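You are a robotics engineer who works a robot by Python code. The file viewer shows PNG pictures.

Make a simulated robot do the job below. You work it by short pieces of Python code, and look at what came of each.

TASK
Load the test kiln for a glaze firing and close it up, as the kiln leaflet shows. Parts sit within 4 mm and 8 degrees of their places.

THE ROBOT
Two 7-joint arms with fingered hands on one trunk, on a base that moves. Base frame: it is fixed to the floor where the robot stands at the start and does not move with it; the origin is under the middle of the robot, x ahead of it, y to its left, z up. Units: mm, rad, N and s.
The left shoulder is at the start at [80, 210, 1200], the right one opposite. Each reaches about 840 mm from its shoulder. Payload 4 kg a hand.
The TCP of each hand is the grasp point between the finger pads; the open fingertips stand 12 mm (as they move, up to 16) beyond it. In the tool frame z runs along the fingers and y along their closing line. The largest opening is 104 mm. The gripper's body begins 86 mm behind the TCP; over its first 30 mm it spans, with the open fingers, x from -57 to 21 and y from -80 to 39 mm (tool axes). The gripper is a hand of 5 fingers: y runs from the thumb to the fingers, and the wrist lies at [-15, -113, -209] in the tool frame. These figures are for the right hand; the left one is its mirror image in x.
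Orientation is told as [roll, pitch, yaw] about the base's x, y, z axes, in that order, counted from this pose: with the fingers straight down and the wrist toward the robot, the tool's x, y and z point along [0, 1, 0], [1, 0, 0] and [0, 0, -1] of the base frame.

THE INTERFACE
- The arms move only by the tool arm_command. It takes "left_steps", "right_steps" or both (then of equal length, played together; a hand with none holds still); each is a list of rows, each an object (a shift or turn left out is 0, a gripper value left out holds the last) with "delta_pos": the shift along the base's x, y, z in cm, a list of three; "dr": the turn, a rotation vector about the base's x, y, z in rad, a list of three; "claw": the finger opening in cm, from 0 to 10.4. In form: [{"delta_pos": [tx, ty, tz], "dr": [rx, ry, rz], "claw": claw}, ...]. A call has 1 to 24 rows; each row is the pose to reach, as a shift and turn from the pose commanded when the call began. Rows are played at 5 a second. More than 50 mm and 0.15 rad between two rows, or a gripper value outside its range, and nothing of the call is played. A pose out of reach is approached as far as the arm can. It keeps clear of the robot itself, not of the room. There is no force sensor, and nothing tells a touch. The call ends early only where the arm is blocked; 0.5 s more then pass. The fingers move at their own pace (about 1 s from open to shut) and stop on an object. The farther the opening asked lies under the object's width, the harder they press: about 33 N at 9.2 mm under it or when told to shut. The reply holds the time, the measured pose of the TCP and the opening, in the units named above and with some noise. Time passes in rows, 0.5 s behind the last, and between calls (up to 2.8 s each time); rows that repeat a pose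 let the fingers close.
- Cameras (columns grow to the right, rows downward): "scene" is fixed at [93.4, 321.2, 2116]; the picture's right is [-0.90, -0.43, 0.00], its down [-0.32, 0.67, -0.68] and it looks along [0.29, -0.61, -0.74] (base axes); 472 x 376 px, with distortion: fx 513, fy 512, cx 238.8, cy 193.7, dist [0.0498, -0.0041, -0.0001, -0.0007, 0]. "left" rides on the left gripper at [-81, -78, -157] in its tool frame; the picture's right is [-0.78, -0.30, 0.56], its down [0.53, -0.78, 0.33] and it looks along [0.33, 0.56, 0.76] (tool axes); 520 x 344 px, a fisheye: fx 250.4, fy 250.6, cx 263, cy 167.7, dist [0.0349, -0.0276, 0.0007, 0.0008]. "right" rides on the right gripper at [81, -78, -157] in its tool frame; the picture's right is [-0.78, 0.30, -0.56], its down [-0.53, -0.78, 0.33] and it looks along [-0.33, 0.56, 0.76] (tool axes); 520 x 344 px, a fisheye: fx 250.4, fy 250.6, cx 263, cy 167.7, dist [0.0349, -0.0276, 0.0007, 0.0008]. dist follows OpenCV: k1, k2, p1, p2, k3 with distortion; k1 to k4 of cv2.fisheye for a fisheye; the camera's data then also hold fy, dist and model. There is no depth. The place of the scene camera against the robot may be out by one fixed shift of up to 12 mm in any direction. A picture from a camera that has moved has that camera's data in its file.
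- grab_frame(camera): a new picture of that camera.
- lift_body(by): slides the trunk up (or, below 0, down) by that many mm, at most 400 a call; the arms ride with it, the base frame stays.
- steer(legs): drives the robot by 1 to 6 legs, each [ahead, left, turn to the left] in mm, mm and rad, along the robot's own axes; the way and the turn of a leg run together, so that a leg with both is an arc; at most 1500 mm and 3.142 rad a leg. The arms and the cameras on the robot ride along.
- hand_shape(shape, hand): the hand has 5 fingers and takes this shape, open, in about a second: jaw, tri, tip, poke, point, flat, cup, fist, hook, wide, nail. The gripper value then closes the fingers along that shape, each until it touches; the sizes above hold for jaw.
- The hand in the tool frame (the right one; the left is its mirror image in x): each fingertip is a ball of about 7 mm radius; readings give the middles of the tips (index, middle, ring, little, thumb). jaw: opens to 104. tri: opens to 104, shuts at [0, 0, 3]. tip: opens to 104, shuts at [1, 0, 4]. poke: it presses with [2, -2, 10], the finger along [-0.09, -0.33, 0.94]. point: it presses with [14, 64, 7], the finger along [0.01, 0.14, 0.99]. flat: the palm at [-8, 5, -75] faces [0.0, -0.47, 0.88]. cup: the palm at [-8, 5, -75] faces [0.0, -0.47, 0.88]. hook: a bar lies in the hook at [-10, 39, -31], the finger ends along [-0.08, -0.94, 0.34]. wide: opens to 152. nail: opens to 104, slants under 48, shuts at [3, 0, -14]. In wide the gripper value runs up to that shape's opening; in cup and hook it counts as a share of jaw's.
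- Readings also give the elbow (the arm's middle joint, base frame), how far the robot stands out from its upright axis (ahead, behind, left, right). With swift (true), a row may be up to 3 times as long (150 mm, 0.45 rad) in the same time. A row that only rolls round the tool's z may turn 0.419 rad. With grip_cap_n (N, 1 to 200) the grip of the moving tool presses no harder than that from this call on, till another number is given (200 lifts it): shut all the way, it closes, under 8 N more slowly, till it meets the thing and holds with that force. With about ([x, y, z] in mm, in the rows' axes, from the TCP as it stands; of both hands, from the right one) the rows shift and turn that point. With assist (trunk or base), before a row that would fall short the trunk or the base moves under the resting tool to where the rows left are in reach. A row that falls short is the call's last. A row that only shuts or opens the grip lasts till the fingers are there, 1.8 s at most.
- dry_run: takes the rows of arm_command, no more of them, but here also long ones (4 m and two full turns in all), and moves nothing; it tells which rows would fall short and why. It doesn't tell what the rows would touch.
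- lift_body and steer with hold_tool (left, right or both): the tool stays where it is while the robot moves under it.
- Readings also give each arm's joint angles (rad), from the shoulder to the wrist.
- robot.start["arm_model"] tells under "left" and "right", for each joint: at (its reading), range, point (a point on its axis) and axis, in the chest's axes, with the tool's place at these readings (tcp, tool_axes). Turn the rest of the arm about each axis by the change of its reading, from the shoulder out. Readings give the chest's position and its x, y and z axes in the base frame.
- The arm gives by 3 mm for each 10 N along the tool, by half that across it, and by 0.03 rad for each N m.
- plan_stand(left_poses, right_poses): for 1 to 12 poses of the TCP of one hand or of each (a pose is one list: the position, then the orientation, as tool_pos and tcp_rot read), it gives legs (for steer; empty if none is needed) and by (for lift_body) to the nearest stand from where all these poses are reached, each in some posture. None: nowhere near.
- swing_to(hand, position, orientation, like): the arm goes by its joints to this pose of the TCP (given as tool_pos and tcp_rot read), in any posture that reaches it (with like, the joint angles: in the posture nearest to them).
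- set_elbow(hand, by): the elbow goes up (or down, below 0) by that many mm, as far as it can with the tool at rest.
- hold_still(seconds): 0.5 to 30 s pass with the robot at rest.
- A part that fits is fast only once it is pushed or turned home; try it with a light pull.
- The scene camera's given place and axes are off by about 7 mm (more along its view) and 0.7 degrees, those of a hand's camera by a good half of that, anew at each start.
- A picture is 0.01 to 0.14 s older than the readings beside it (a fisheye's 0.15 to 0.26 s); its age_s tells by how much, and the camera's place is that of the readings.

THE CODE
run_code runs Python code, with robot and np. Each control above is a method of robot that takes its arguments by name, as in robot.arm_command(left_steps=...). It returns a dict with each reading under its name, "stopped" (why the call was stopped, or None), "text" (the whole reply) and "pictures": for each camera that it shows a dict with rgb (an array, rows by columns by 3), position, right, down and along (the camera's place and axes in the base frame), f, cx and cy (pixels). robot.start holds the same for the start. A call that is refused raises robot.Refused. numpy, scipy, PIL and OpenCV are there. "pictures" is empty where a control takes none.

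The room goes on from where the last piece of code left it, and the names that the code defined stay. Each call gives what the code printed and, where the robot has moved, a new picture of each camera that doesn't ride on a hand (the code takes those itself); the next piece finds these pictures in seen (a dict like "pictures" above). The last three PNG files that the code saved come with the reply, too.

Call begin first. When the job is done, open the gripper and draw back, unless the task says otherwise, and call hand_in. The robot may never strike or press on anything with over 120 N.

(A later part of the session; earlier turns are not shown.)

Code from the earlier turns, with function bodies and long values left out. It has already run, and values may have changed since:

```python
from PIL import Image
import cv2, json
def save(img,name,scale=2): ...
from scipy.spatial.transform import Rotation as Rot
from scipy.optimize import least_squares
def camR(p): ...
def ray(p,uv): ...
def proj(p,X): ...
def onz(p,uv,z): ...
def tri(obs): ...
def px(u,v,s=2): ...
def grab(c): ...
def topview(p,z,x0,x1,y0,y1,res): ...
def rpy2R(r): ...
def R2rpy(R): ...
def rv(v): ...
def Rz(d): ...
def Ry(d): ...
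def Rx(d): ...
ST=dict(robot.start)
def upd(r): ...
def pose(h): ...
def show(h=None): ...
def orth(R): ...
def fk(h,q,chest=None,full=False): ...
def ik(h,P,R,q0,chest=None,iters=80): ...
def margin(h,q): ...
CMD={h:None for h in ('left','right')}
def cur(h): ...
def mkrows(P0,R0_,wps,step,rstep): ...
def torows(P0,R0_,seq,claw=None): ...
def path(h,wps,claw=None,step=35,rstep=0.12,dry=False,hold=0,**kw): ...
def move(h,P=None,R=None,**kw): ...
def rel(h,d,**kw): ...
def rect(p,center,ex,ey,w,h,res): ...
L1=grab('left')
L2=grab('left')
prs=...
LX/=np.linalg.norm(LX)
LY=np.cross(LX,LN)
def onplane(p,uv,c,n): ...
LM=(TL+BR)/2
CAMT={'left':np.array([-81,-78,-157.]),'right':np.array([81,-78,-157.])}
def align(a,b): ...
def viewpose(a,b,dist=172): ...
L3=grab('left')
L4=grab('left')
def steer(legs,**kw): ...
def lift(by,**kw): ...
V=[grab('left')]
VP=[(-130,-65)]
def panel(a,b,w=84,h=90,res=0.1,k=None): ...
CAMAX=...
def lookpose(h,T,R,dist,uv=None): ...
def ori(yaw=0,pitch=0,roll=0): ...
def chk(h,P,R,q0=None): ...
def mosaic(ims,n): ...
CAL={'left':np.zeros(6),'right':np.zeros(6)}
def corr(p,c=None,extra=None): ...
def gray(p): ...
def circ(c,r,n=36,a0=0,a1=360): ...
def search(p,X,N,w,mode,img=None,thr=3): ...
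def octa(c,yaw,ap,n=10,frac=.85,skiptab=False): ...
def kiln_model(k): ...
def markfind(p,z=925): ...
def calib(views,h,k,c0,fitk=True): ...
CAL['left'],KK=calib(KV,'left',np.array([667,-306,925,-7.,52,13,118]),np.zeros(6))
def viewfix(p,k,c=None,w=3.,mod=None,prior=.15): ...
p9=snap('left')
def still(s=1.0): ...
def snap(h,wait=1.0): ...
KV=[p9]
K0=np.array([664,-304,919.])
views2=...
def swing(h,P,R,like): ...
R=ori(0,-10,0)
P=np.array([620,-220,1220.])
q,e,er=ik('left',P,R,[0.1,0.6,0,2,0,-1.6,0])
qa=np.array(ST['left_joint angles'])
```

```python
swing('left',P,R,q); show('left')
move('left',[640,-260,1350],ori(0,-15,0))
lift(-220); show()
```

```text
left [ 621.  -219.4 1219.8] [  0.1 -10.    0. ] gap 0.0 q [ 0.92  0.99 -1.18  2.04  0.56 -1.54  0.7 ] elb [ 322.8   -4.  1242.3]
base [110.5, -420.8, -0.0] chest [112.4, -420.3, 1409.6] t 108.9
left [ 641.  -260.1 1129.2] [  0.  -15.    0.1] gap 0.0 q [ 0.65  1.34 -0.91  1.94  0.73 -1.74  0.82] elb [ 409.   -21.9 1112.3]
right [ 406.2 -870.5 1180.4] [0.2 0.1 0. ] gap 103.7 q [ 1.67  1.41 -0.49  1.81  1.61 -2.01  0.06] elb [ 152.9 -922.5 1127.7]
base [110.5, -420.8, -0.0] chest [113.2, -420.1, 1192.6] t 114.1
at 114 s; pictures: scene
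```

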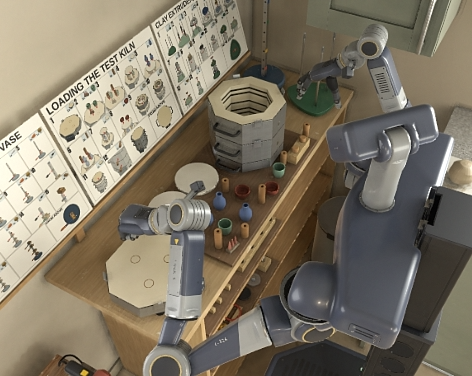

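```python
def dry(h,wps,start=None):
    P0,R0_=cur(h)
    r=robot.dry_run(**{h+'_steps':torows(P0,R0_,[(np.array(p,float),r) for p,r in wps])})
    ok=r['text'].startswith('every row is in reach')
    return ok,r['text'].split('\n')[0]
def go(h,P=None,R=None,via=(),**kw):
    P0,R0_=cur(h)
    wps=list(via)+[(P0 if P is None else np.array(P,float),R0_ if R is None else R)]
    ok,t=dry(h,wps)
    if not ok: raise RuntimeError('dry: '+t)
    return path(h,wps,**kw)
for v in [(0,-10,-25,340),(-30,-5,-20,330),(0,0,0,260),(-10,-10,25,260),(10,-15,10,250),(30,-10,0,280),(-30,5,15,280)]:
    R=ori(*v[:3]); P=lookpose('left',K0,R,v[3]); P[2]=max(P[2],1005)
    try: go('left',P,R)
    except RuntimeError as ex: print(v,ex); continue
    KV.append(snap('left')); print(KV[-1]['q'],ST['left_elbow'])
CAL['left'],KK=calib(KV,'left',KK,CAL['left'])
for p in KV:
    e,r=viewfix(p,KK); q=corr(p,None,e); q0=corr(p)
    Rc=(camR(p).T@CAMAX['left']); tc=p['position']-Rc@CAMT['left']
    print(e,round(r,2),'dpos',q['position']-q0['position'],'cam-cmd',tc-p['cmd'][0],'read-cmd',p['tool'][0]-p['cmd'][0])
```

```text
[ 1.18  0.76 -0.84  1.93  1.06 -1.44  0.3 ] [250.9, -19.8, 965.4]
[ 0.83  1.16 -0.79  1.23  1.42 -1.49 -0.25] [360.0, -2.5, 1054.4]
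[ 0.78  1.14 -1.08  1.79  0.75 -1.61  0.66] [369.5, -6.2, 1054.6]
[ 0.61  1.28 -1.31  1.95  0.44 -1.74  0.73] [415.4, -33.0, 1099.9]
[ 0.68  1.12 -1.33  2.04  0.29 -1.81  1.04] [386.3, -22.3, 1056.4]
[ 0.62  1.34 -1.36  2.05  0.58 -2.01  1.58] [415.2, -25.4, 1116.2]
[ 0.69  1.51 -1.26  1.58  1.12 -1.41  0.22] [408.2, -5.1, 1167.9]
coarse [  -2.42    3.52   -1.47    0.16    3.1     1.6   664.06 -304.38  918.94   -7.7 ] 0.5966138866117255
fine [-2.54  3.14 -2.85 -0.13  2.71  1.56] [ 664.07 -304.53  918.88   -7.61   53.65   12.82  119.96] [0.62, 0.46, 0.26, 1.27, 0.84, 0.57, 0.41, 0.57, 0.36, 0.29, 0.43, 0.41, 0.21, 0.54, 0.3, 0.54, 0.41, 0.31, 0.77, 0.48]
fine [-2.6   3.13 -2.95 -0.11  2.71  1.6 ] [ 664.08 -304.53  918.87   -7.63   53.67   12.82  120.01] [0.62, 0.49, 0.25, 1.25, 0.76, 0.62, 0.38, 0.62, 0.38, 0.25, 0.39, 0.38, 0.24, 0.5, 0.26, 0.5, 0.38, 0.25, 0.75, 0.49]
[ 1.54  0.47 -0.96  0.08 -0.74  0.62] 0.12 dpos [-1.38 -0.88 -0.92] cam-cmd [ 0.25 -0.01 -1.09] read-cmd [-0.23 -0.79 -1.36]
[ 0.02 -0.33 -0.25 -0.81 -0.55  0.3 ] 0.12 dpos [ 0.06 -0.27  0.3 ] cam-cmd [ 0.52 -0.06 -2.07] read-cmd [-0.46  1.81 -1.63]
[ 0.6  -0.18  0.05 -0.4  -0.45  0.31] 0.12 dpos [-0.18 -0.44 -0.4 ] cam-cmd [ 0.6  -0.23 -1.79] read-cmd [ 0.96  0.96 -1.52]
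[-0.43 -1.36 -0.49  0.18 -0.89 -0.05] 0.12 dpos [ 0.12 -0.9   1.21] cam-cmd [-0.33  0.47 -3.77] read-cmd [ 0.44 -0.1  -1.83]
[ 0.68  0.3   0.64 -0.6  -0.6   0.76] 0.12 dpos [-0.08 -0.22 -0.95] cam-cmd [-1.15 -0.29 -1.13] read-cmd [-0.51  1.64 -1.48]
[ 1.7  -0.93 -0.82  0.24 -1.04  0.37] 0.11 dpos [-2.02 -0.05 -0.59] cam-cmd [ 0.4   0.41 -2.86] read-cmd [ 0.5  -0.11 -3.55]
[ 0.54 -0.01  0.64  0.32  0.03 -0.83] 0.12 dpos [ 0.23 -0.53 -0.6 ] cam-cmd [-0.32  1.29 -1.77] read-cmd [-0.34  0.78 -1.59]
[-0.56  0.57 -0.14 -0.63  0.46 -0.68] 0.11 dpos [ 0.12  0.8  -0.02] cam-cmd [ 0.38  0.02 -1.79] read-cmd [-0.23 -0.26 -1.8 ]
[-1.42 -0.21  0.59 -0.79  0.77 -0.49] 0.12 dpos [1.17 0.9  0.46] cam-cmd [-0.59  0.31 -1.93] read-cmd [-2.07  0.23 -1.21]
[-1.03 -1.98 -0.72 -1.18  0.68 -0.34] 0.12 dpos [ 0.16 -0.5   2.29] cam-cmd [ 0.12  0.99 -2.05] read-cmd [-0.31  0.45 -0.9 ]
[ 0.29 -0.66 -1.43 -0.3   0.   -0.57] 0.12 dpos [-0.37 -1.46  0.56] cam-cmd [-0.07  1.58 -2.52] read-cmd [-1.6   0.16 -2.04]
[-1.05 -0.79 -1.24 -0.32  0.   -0.29] 0.12 dpos [-0.4  -0.38  1.72] cam-cmd [ 0.87  0.68 -3.28] read-cmd [-0.07  0.   -1.02]
[0.24 0.32 0.25 0.08 0.01 0.07] 0.12 dpos [-0.1  -0.01 -0.46] cam-cmd [ 0.2  -0.23 -2.04] read-cmd [-0.46  0.   -2.11]
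[-0.54 -3.01  0.15 -1.82  0.77 -0.12] 0.12 dpos [ 2.26 -0.54  1.99] cam-cmd [-0.68  1.96 -0.47] read-cmd [-0.31 -0.36 -0.02]
[-0.93 -1.23  0.38 -0.08  0.24  1.37] 0.12 dpos [ 1.41 -0.34  0.66] cam-cmd [-0.41  0.14 -1.  ] read-cmd [ 0.21  0.05 -0.76]
[ 1.04 -1.28  0.28 -0.27 -0.42  0.3 ] 0.11 dpos [ 0.84 -1.4  -0.37] cam-cmd [-0.31 -0.37 -1.04] read-cmd [-0.41 -1.75 -0.99]
[ 0.83  0.66  0.23  0.17 -1.02 -0.24] 0.11 dpos [-0.43  0.25 -0.97] cam-cmd [-0.58 -2.79 -1.08] read-cmd [ 0.78 -1.59 -0.58]
[ 1.17 -1.05 -0.27 -0.54 -0.89  0.09] 0.12 dpos [ 0.65 -1.43 -0.27] cam-cmd [-0.39 -1.25 -1.13] read-cmd [-0.79 -1.16 -0.4 ]
[ 0.18  0.68  0.09 -0.31 -0.54  0.42] 0.12 dpos [-0.52 -0.01 -0.49] cam-cmd [ 0.53 -1.43 -0.51] read-cmd [ 0.8  -0.79 -1.42]
[ 2.07 -0.25 -0.75 -0.18 -1.41  1.23] 0.12 dpos [-1.69 -1.1  -0.92] cam-cmd [-0.34 -0.95 -0.16] read-cmd [-1.69  0.22  1.64]
at 133 s; pictures: scene
```

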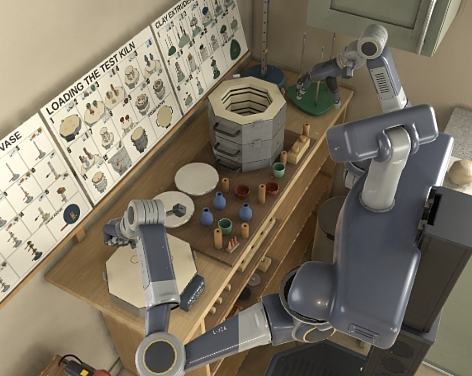

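```python
def fuse(p):
    if 'T' in p: return p
    h=p['h']; Rc=orth(camR(p).T@CAMAX[h]); tc=p['position']-Rc@CAMT[h]
    t,Rt=p['tool']; w=Rot.from_matrix(Rt@Rc.T).as_rotvec()
    R=rv(w*.5)@Rc; P=(t+tc)/2
    p['T']=(P,R); p['position']=P+R@CAMT[h]; p['right'],p['down'],p['along']=CAMAX[h]@R.T
    return p
def snap(h,wait=1.0):
    if wait: still(wait)
    p=grab(h); p['h']=h; p['tool']=pose(h); p['cmd']=CMD[h]; p['q']=np.array(ST[h+'_joint angles']); p['base']=ST['robot x, y, heading']; return fuse(p)
for p in KV: fuse(p)
def handeye(views,h,k,fitk=True,prior=(.3,.5)):
    # joint fit: mount, kiln pose, and a small noise pose for each view
    c=CAL[h].copy(); k=k.copy(); n=len(views)
    E=[viewfix(p,k,c)[0] for p in views]
    obs=[[search(corr(p,c,e),X,N,1.5,md) for X,N,md in kiln_model(k)] for p,e in zip(views,E)]
    def g(x):
        kk=k.copy()
        if fitk: kk=x[6:13]
        mod=kiln_model(kk); r=[]
        for i,(p,o) in enumerate(zip(views,obs)):
            e=x[13+6*i:19+6*i]; q=corr(p,x[:6],e)
            r.append(np.concatenate([((proj(q,X)-m)*nn).sum(1)[ok] for (X,N,md),(m,nn,ok) in zip(mod,o)])/.4)
            r.append(e/np.array([.6,.6,.6,.35,.35,.35]))
        r.append(x[:6]/np.array([2.5,2.5,2.5,1.2,1.2,1.2]))
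        if not fitk: r.append(x[6:13]-k)
        return np.concatenate(r)
    s=least_squares(g,np.r_[c,k,np.ravel(E)],loss='soft_l1',f_scale=2,max_nfev=12)
    cov=np.linalg.inv(s.jac.T@s.jac); print('c',s.x[:6],'+-',np.sqrt(np.diag(cov))[:6]); print('k',s.x[6:13],'+-',np.sqrt(np.diag(cov))[6:13]); print('e std',s.x[13:].reshape(-1,6).std(0))
    return s.x[:6],(s.x[6:13] if fitk else k)
CAL['left'],KK=handeye(KV,'left',KK)
PV=[]
for T,v in [((600,-520,880),(0,-10,0,330)),((600,-520,880),(-45,-20,0,330)),((560,-620,880),(-30,-5,0,330)),((560,-620,880),(-10,-30,0,360)),((740,-600,880),(-40,-30,0,340)),((740,-600,880),(-15,-35,0,340)),((560,-780,880),(-50,-10,0,350))]:
    R=ori(*v[:3]); P=lookpose('left',T,R,v[3]); print(P)
    P[2]=max(P[2],1020)
    try: go('left',P,R)
    except RuntimeError as ex: print(v,ex); continue
    PV.append(snap('left')); print(PV[-1]['q'],ST['left_elbow'])
save(mosaic([p['rgb'] for p in PV[:4]],2),'a.png',1.7)
save(mosaic([p['rgb'] for p in PV[4:]],2),'b.png',1.7)
```

```text
c [ 0.4   1.01 -0.58 -2.52  0.9   0.14] +- [0.81 0.42 1.4  0.29 0.24 0.24]
k [ 664.21 -304.36  919.5    -6.43   52.99   12.69  118.52] +- [0.28 0.27 0.56 0.16 0.26 0.06 0.59]
e std [0.29 0.46 0.39 0.15 0.12 0.15]
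[ 535.97 -432.85 1022.84]
[ 0.18  1.5  -1.42  2.02  0.73 -1.87  1.62] [482.6, -136.2, 1157.7]
[ 599.5  -396.25 1009.55]
[ 0.81  1.45 -1.52  1.98  1.01 -0.76  0.56] [377.5, 21.8, 1147.8]
[ 559.12 -518.86 1027.87]
[ 0.16  1.59 -1.45  1.77  0.96 -1.35  1.13] [481.3, -144.6, 1190.7]
[ 445.03 -510.67 1011.35]
[-0.34  1.74 -1.87  2.12  0.65 -2.01  2.2 ] [475.3, -294.7, 1242.9]
[ 706.71 -458.05  998.67]
[ 0.43  1.85 -2.01  1.62  0.26 -0.33  1.75] [442.8, -72.3, 1277.6]
[ 640.27 -482.86  988.04]
[ 0.16  1.77 -1.96  1.87  0.3  -1.28  1.94] [475.3, -146.1, 1251.9]
[ 579.34 -666.89 1040.04]
[-0.2   1.89 -1.84  1.31  1.36 -0.76  0.86] [471.1, -247.8, 1284.9]
at 153 s; pictures: scene, a.png, b.png
```

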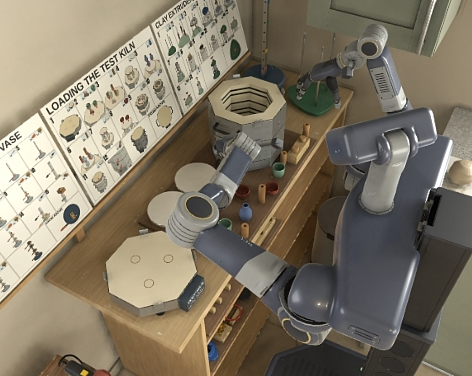

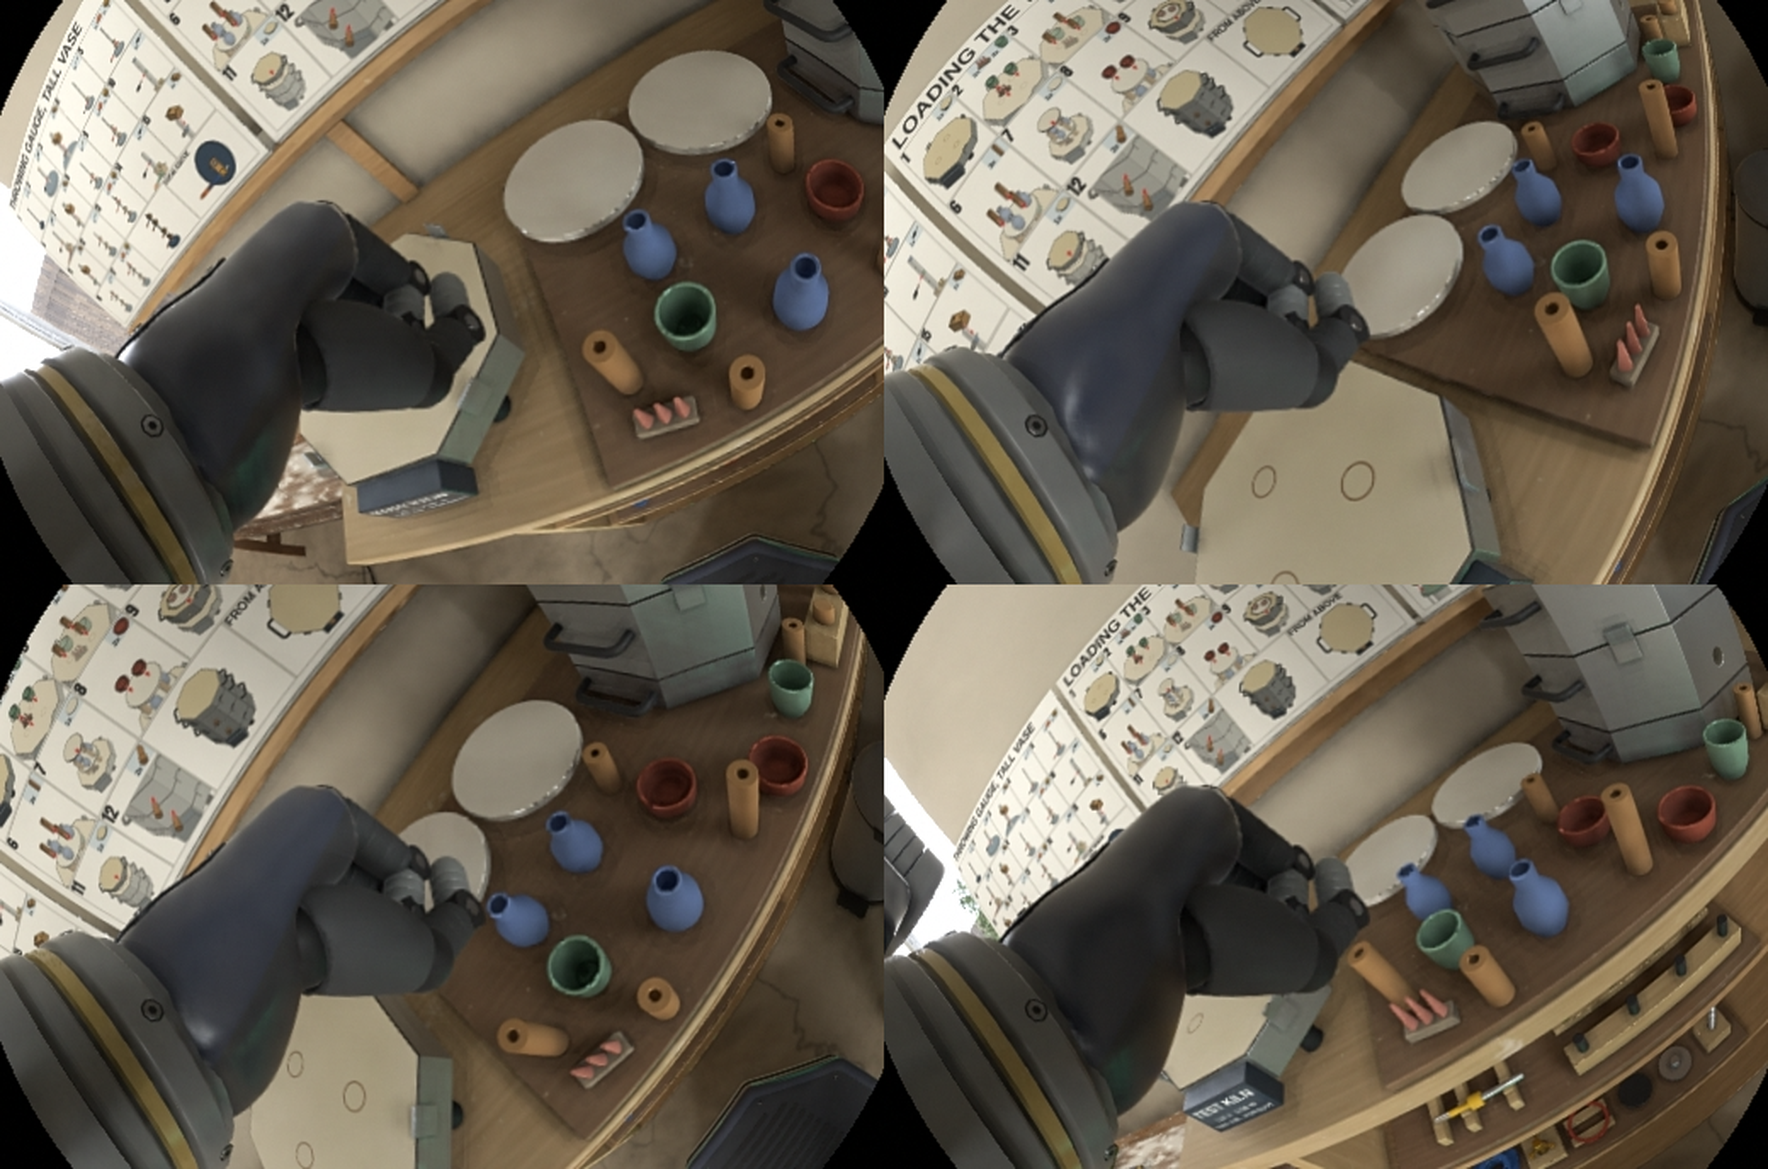

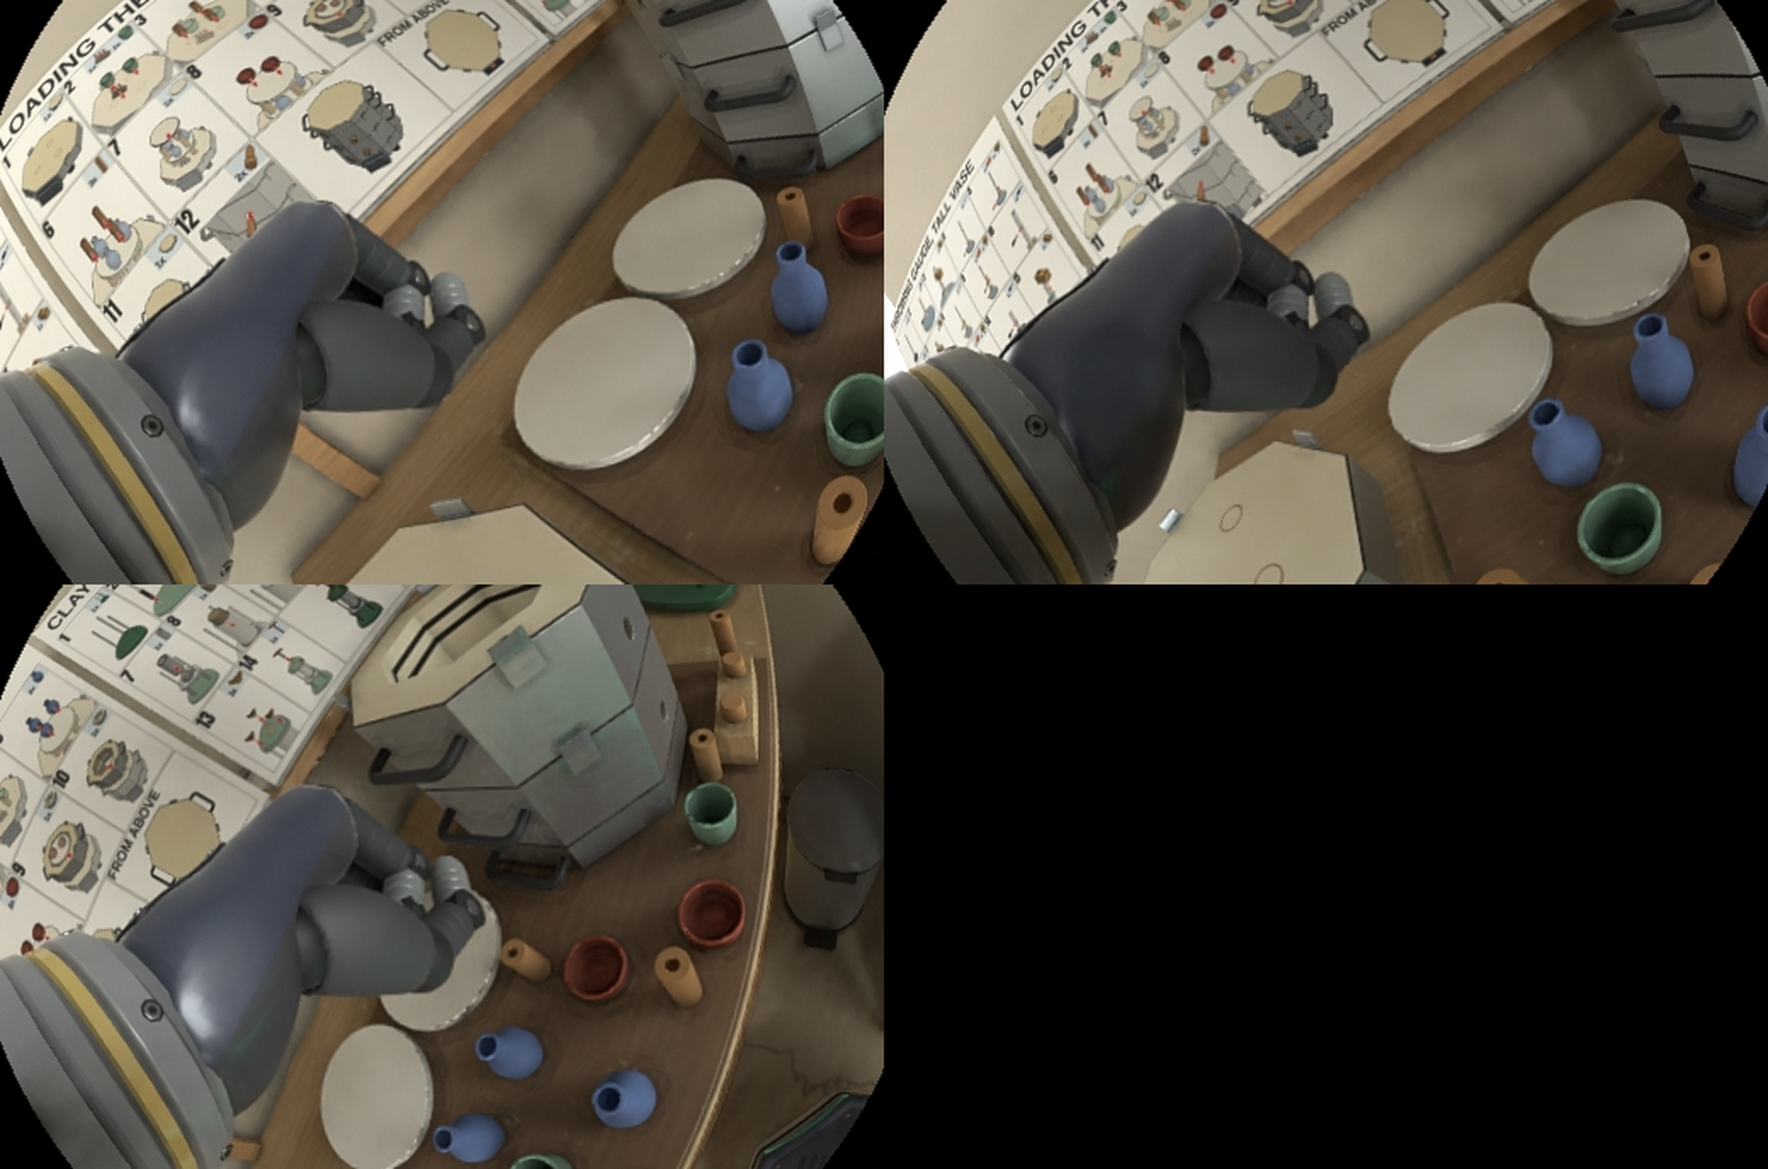

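```python
go('left',[560,-400,1150],ori(-10,-15,0))
for v,uv in [((0,-15,0,450),(330,60)),((0,-15,0,450),(440,250)),((0,-15,0,380),(330,270)),((0,-15,0,400),(440,90)),((0,-5,0,220),(390,170)),((-50,-15,0,420),(330,60)),((-50,-15,0,400),(430,250)),((-50,-10,0,400),(440,90)),((-50,0,0,230),(390,170)),((-80,-10,0,380),(330,70)),((-80,-10,0,330),(400,250)),((20,-15,0,420),(330,70)),((20,-15,0,400),(420,250))]:
    R=ori(*v[:3]); P=lookpose('left',K0,R,v[3],uv); P[2]=max(P[2],990); 
    if P[0]>735 : print('far',v,P); P[0]=735
    if P[0]<480: print('near',v,P); P[0]=480
    try: go('left',P,R)
    except RuntimeError as ex: print(v,P,ex); continue
    KV.append(snap('left')); print(P,KV[-1]['q'],ST['left_elbow'])
CAL['left'],KK=handeye(KV,'left',KK)
save(mosaic([p['rgb'] for p in KV[20:]],4),'a.png',0.7)
```

```text
near (0, -15, 0, 450) [ 384.63 -166.95  995.05]
(0, -15, 0, 450) [ 480.   -166.95  995.05] dry: left hand would fall short: row 1 (row 1: the arm would meet the robot's body; short by 70.0 mm and 0.052 rad; the last pose is in reach with the trunk moved by 50.0 mm; with assist the robot looks for a place from which the rows are in reach)
[ 671.24 -180.24 1222.1 ] [ 0.9   1.74 -0.91  1.63  1.18 -1.52  0.66] [359.9, 34.1, 1221.5]
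[ 645.42 -338.71 1123.55] [ 0.55  1.7  -1.23  1.85  0.91 -1.58  1.2 ] [435.9, -37.9, 1215.3]
[ 530.12  -63.16 1055.91] [ 1.72  1.25 -1.17  2.18  1.21 -1.22  0.35] [128.2, 67.4, 1081.6]
[ 663.55 -205.72  990.  ] [ 0.93  1.33 -1.36  1.81  0.84 -1.32  0.82] [350.6, 37.4, 1108.3]
[603.49 -24.49 990.  ] [ 1.38  1.21 -1.16  1.31  1.89 -1.39 -1.05] [222.4, 67.3, 1073.2]
far (-50, -15, 0, 400) [ 752.32 -244.57 1172.78]
[ 735.   -244.57 1172.78] [ 0.75  1.68 -1.09  1.13  1.87 -1.23 -0.46] [398.0, 7.7, 1210.5]
far (-50, -10, 0, 400) [ 770.43  -56.16 1067.05]
[ 735.    -56.16 1067.05] [ 0.89  1.52 -1.1   0.78  1.9  -1.41 -1.  ] [364.0, 32.4, 1159.6]
far (-50, 0, 0, 230) [ 740.21 -240.7   990.  ]
[ 735.  -240.7  990. ] [ 0.69  1.47 -1.33  1.13  1.67 -1.16 -0.5 ] [408.1, -7.5, 1145.7]
far (-80, -10, 0, 380) [745.76 -78.91 992.04]
[735.   -78.91 992.04] [ 0.51  1.54 -1.1   0.07  1.9  -1.77 -1.77] [442.0, -44.5, 1170.2]
far (-80, -10, 0, 330) [ 736.16 -318.43 1098.5 ]
[ 735.   -318.43 1098.5 ] [ 0.43  1.56 -1.09  0.79  1.93 -1.47 -1.02] [456.0, -66.4, 1186.3]
near (20, -15, 0, 420) [ 388.95 -272.51  993.27]
[ 480.   -272.51  993.27] [ 0.53  1.56 -1.78  2.44  0.68 -2.01  2.15] [441.9, -42.3, 1199.8]
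[ 635.56 -215.79 1171.21] [ 0.79  1.77 -1.13  1.88  0.99 -1.75  1.28] [385.0, 17.7, 1251.5]
c [ 0.39  1.16 -0.73 -2.32  0.93  0.26] +- [0.46 0.36 0.56 0.21 0.18 0.19]
k [ 664.13 -304.43  919.52   -6.51   53.02   12.7   118.58] +- [0.22 0.22 0.53 0.12 0.08 0.02 0.17]
e std [0.28 0.41 0.39 0.16 0.12 0.13]
at 194 s; pictures: scene, a.png
```

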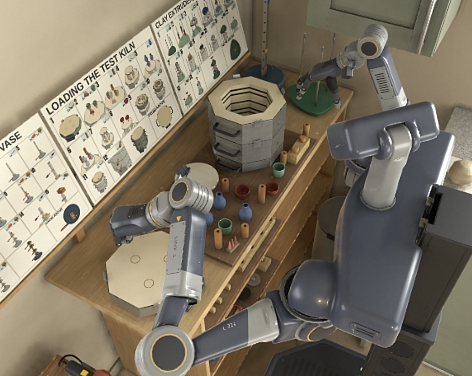

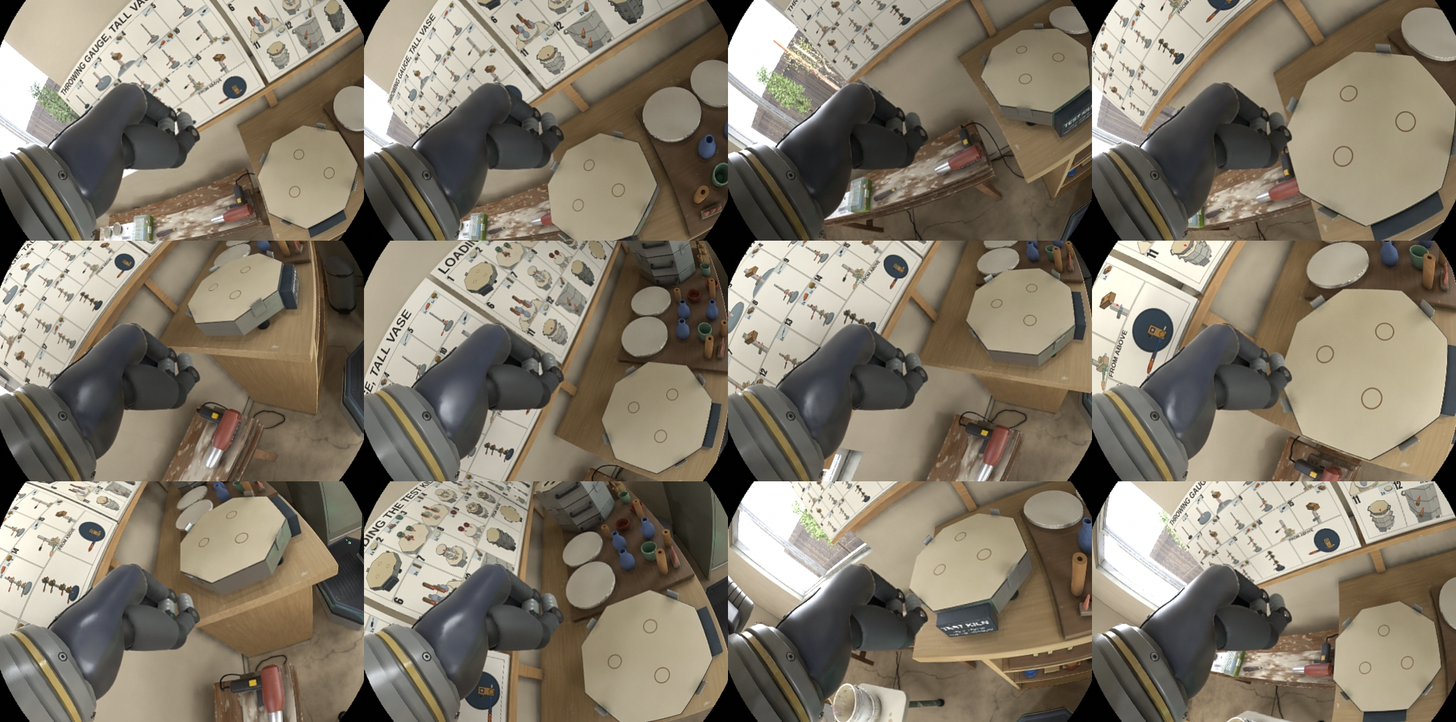

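```python
def m(i,u,v,s=1.7):
    tw,th=520*s,344*s
    return (corr(PV[i]),px(u%tw,v%th,s))
OB={}
dat={'postA':[m(0,599,347),m(2,516,1035),m(1,1551,307)],
'cup1':[m(0,686,309),m(2,579,964),m(1,1579,263)],
'postB':[m(0,747,373),m(2,656,995),m(1,1661,243)],
'vase1':[m(0,636,222),m(2,500,907),m(6,446,1139)],
'vase2':[m(0,723,168),m(2,558,822),m(6,490,1046)],
'vase3':[m(0,805,265),m(2,665,880),m(6,610,1098)],
'postC':[m(0,781,122),m(2,596,753),m(6,515,952)],
'bowl1':[m(0,835,183),m(2,667,784),m(6,596,966)],
'postD':[m(2,742,772),m(6,672,964),m(3,1617,793)],
'bowl2':[m(2,779,760),m(6,712,910),m(3,1688,805)],
'cup2':[m(2,791,675),m(6,710,802),m(3,1726,735)],
'postE':[m(2,793,626),m(6,702,738),m(3,1744,690)],
'shelf1':[m(0,573,179),m(6,377,1098),m(4,605,380)],
'shelf2':[m(0,700,101),m(2,517,758),m(4,689,236)],
}
for k,o in dat.items():
    X,e=tri(o); OB[k]=X; print(k,X,e)
Image.fromarray(mosaic([topview(corr(PV[i]),z,440,840,-860,-420,0.5) for i,z in ((0,870),(2,870),(4,890),(6,870))],2)).save('a.png')
```

```text
postA [ 548.02 -484.97  933.32] [0.9, 1.3, 1.2]
cup1 [ 554.96 -544.01  897.79] [0.8, 1.2, 0.3]
postB [ 493.8  -553.44  910.08] [0.4, 0.8, 0.8]
vase1 [ 621.17 -547.82  921.62] [0.3, 0.6, 0.3]
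vase2 [ 614.95 -623.35  923.98] [0.5, 0.4, 0.8]
vase3 [ 521.8  -617.    924.19] [0.5, 0.5, 0.5]
postC [ 627.76 -695.58  912.06] [0.3, 0.4, 0.2]
bowl1 [ 572.24 -702.65  884.26] [0.7, 0.9, 0.4]
postD [ 504.26 -701.9   932.92] [0.5, 1.2, 0.5]
bowl2 [ 493.05 -756.84  883.65] [0.6, 1.1, 0.6]
cup2 [ 502.02 -839.79  895.55] [0.9, 0.6, 0.8]
postE [ 509.13 -897.75  906.2 ] [0.8, 0.8, 0.3]
shelf1 [ 736.79 -532.2   883.22] [0.5, 0.1, 0.6]
shelf2 [ 729.16 -683.29  882.35] [0.8, 0.6, 0.4]
at 194 s; pictures: a.png
```

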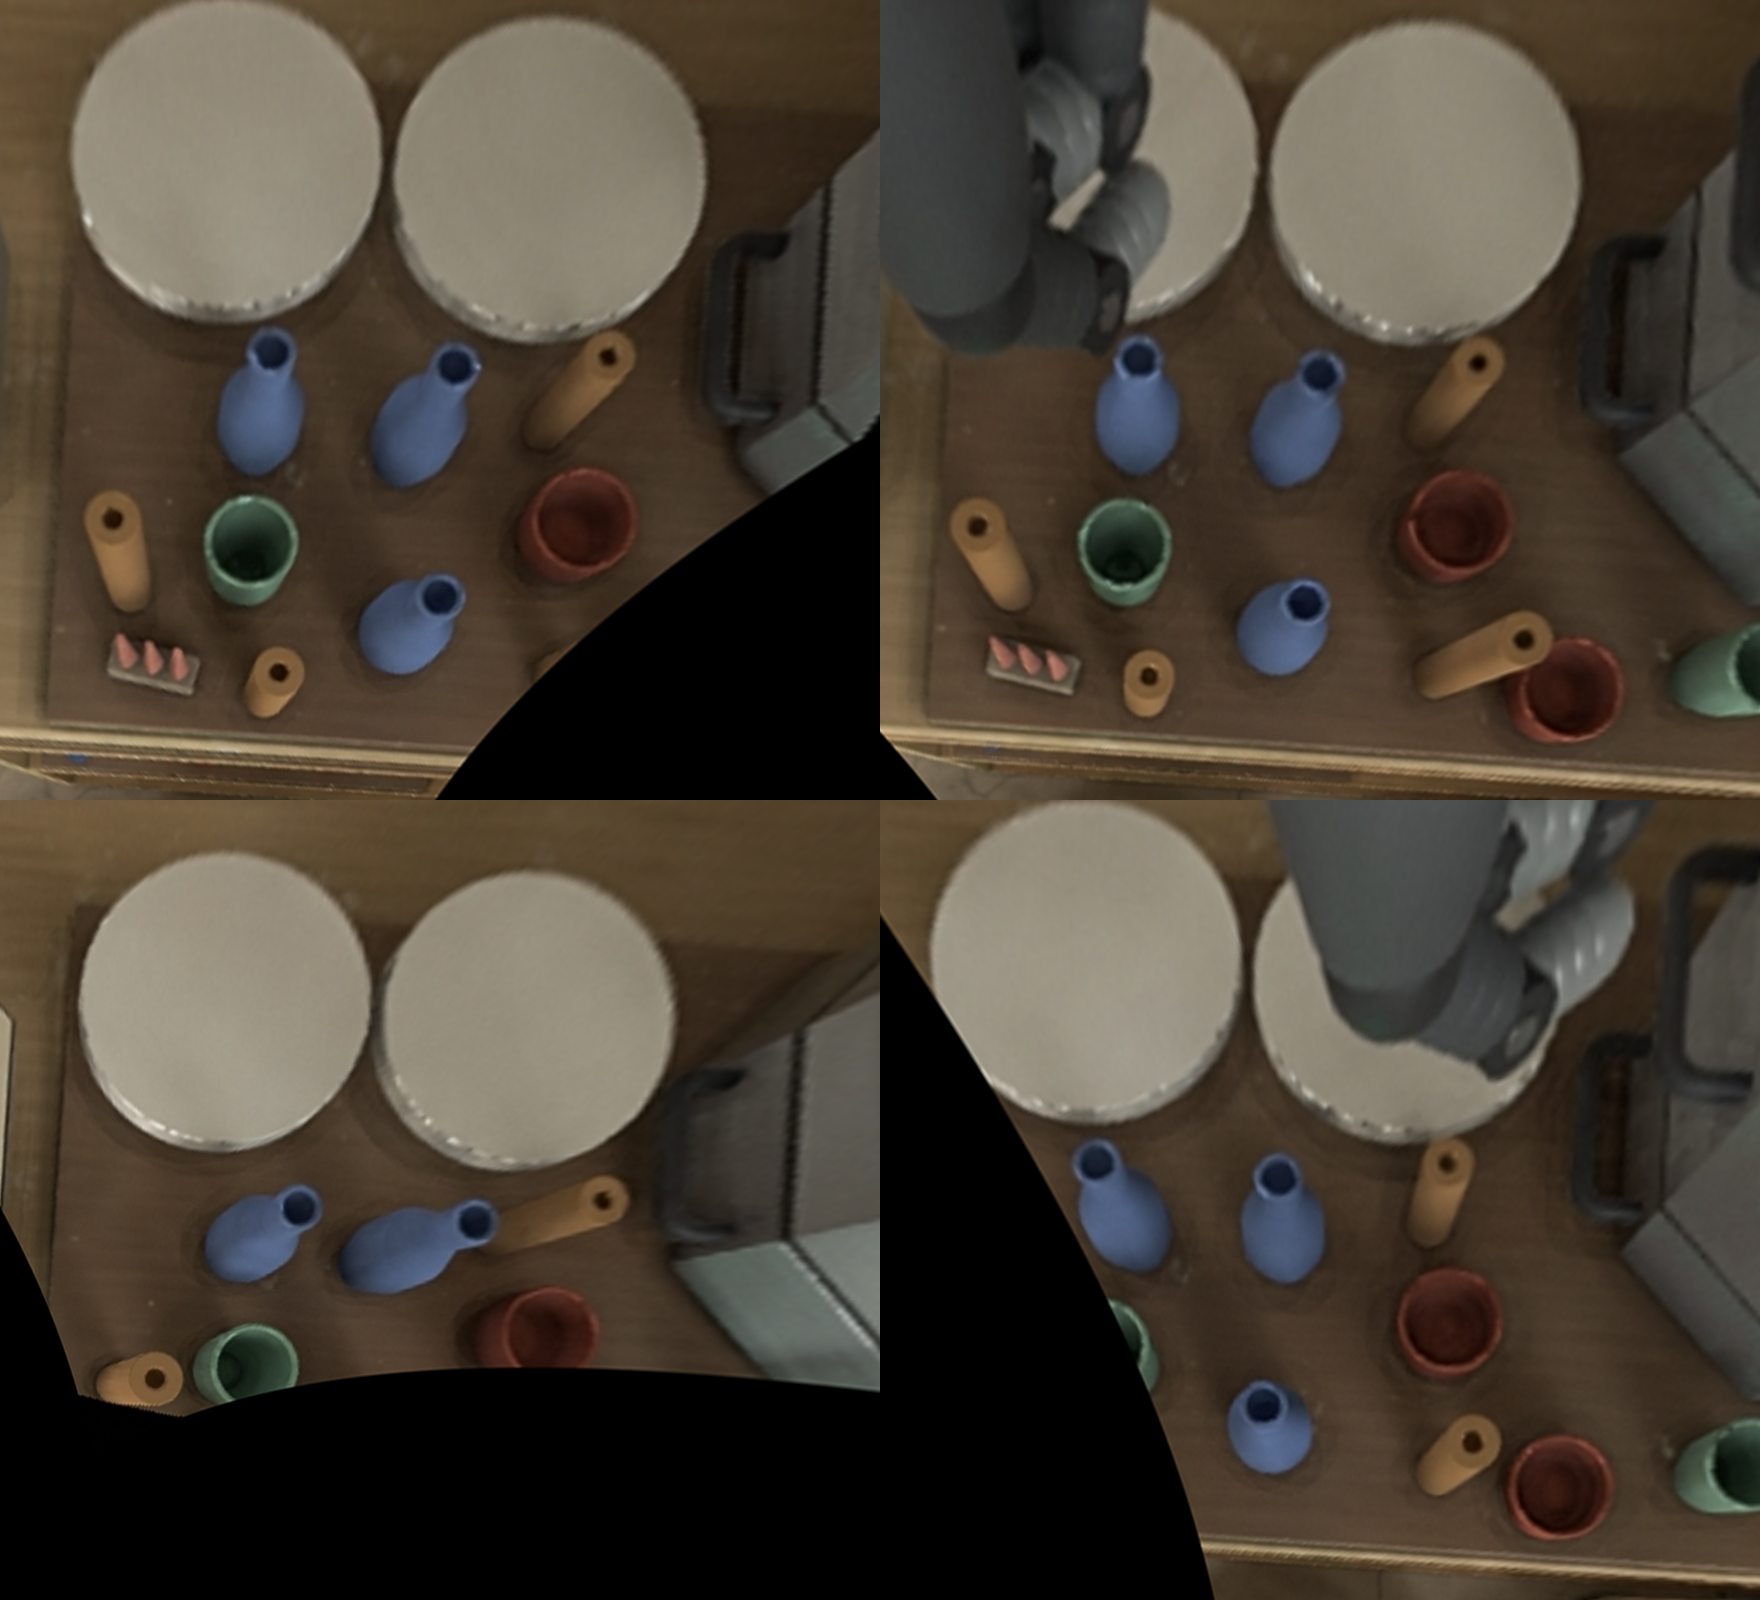

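```python
for p in V+[L1,L2,L3,L4]: p['h']='left'
Xs=[]
for a,b in prs:
    X,e=tri([(corr(L1),px(*a,3)),(corr(L2),px(*b,3))]); Xs.append(X)
Xs=np.array(Xs); c=Xs.mean(0); n=np.linalg.svd(Xs-c)[2][2]; n*=-np.sign(n[0]); print(c,n)
def stack(a,b,w=84,h=90,res=0.1):
    c=LM+a*LX+b*LY
    ks=[k for k in np.argsort([np.hypot(x-a-10,y-b-5) for x,y in VP])[:7]]
    ims=[]
    for k in ks:
        im=rect(corr(V[k]),c,LX,LY,w,h,res).astype(np.float32)
        ok=rect(dict(corr(V[k]),rgb=MASK),c,LX,LY,w,h,res)>250
        if ok[40:-40,40:-40].mean()>.995: ims.append(im)
    ref=ims[0]; acc=[ref]
    g=lambda im: cv2.GaussianBlur(im.mean(2),(0,0),3)-cv2.GaussianBlur(im.mean(2),(0,0),40)
    for im in ims[1:]:
        sh,_=cv2.phaseCorrelate(g(ref),g(im))
        W=np.array([[1,0,sh[0]],[0,1,sh[1]],[0,0,1]],np.float32)
        try: cc,W=cv2.findTransformECC(g(ref),g(im),W,cv2.MOTION_HOMOGRAPHY,(3,60,1e-5))
        except Exception as ex: continue
        if cc>.85: acc.append(cv2.warpPerspective(im,W,ref.shape[1::-1],flags=cv2.INTER_CUBIC|cv2.WARP_INVERSE_MAP,borderMode=cv2.BORDER_REPLICATE))
    o=np.mean(acc,0); o=o+1.2*(o-cv2.GaussianBlur(o,(0,0),6)); print(len(acc))
    return np.clip(o*1.25,0,255).astype(np.uint8)
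yy,xx=np.mgrid[:344,:520]; MASK=(((np.hypot(xx-263,yy-168)<268)&(xx>290))*255).astype(np.uint8)
PN={2:stack(-80,-74),3:stack(-2,-74),5:stack(155,-74),6:stack(-159,12),8:stack(-2,12),7:stack(-80,12)}
Image.fromarray(np.hstack([PN[2],PN[3]])).save('a.png');Image.fromarray(np.hstack([PN[5],PN[6]])).save('b.png');Image.fromarray(np.hstack([PN[8],PN[7]])).save('c.png')
```

```text
[ 847.51 -486.18 1216.21] [-0.97  0.07  0.25]
4
4
1
2
3
3
at 194 s; pictures: a.png, b.png, c.png
```

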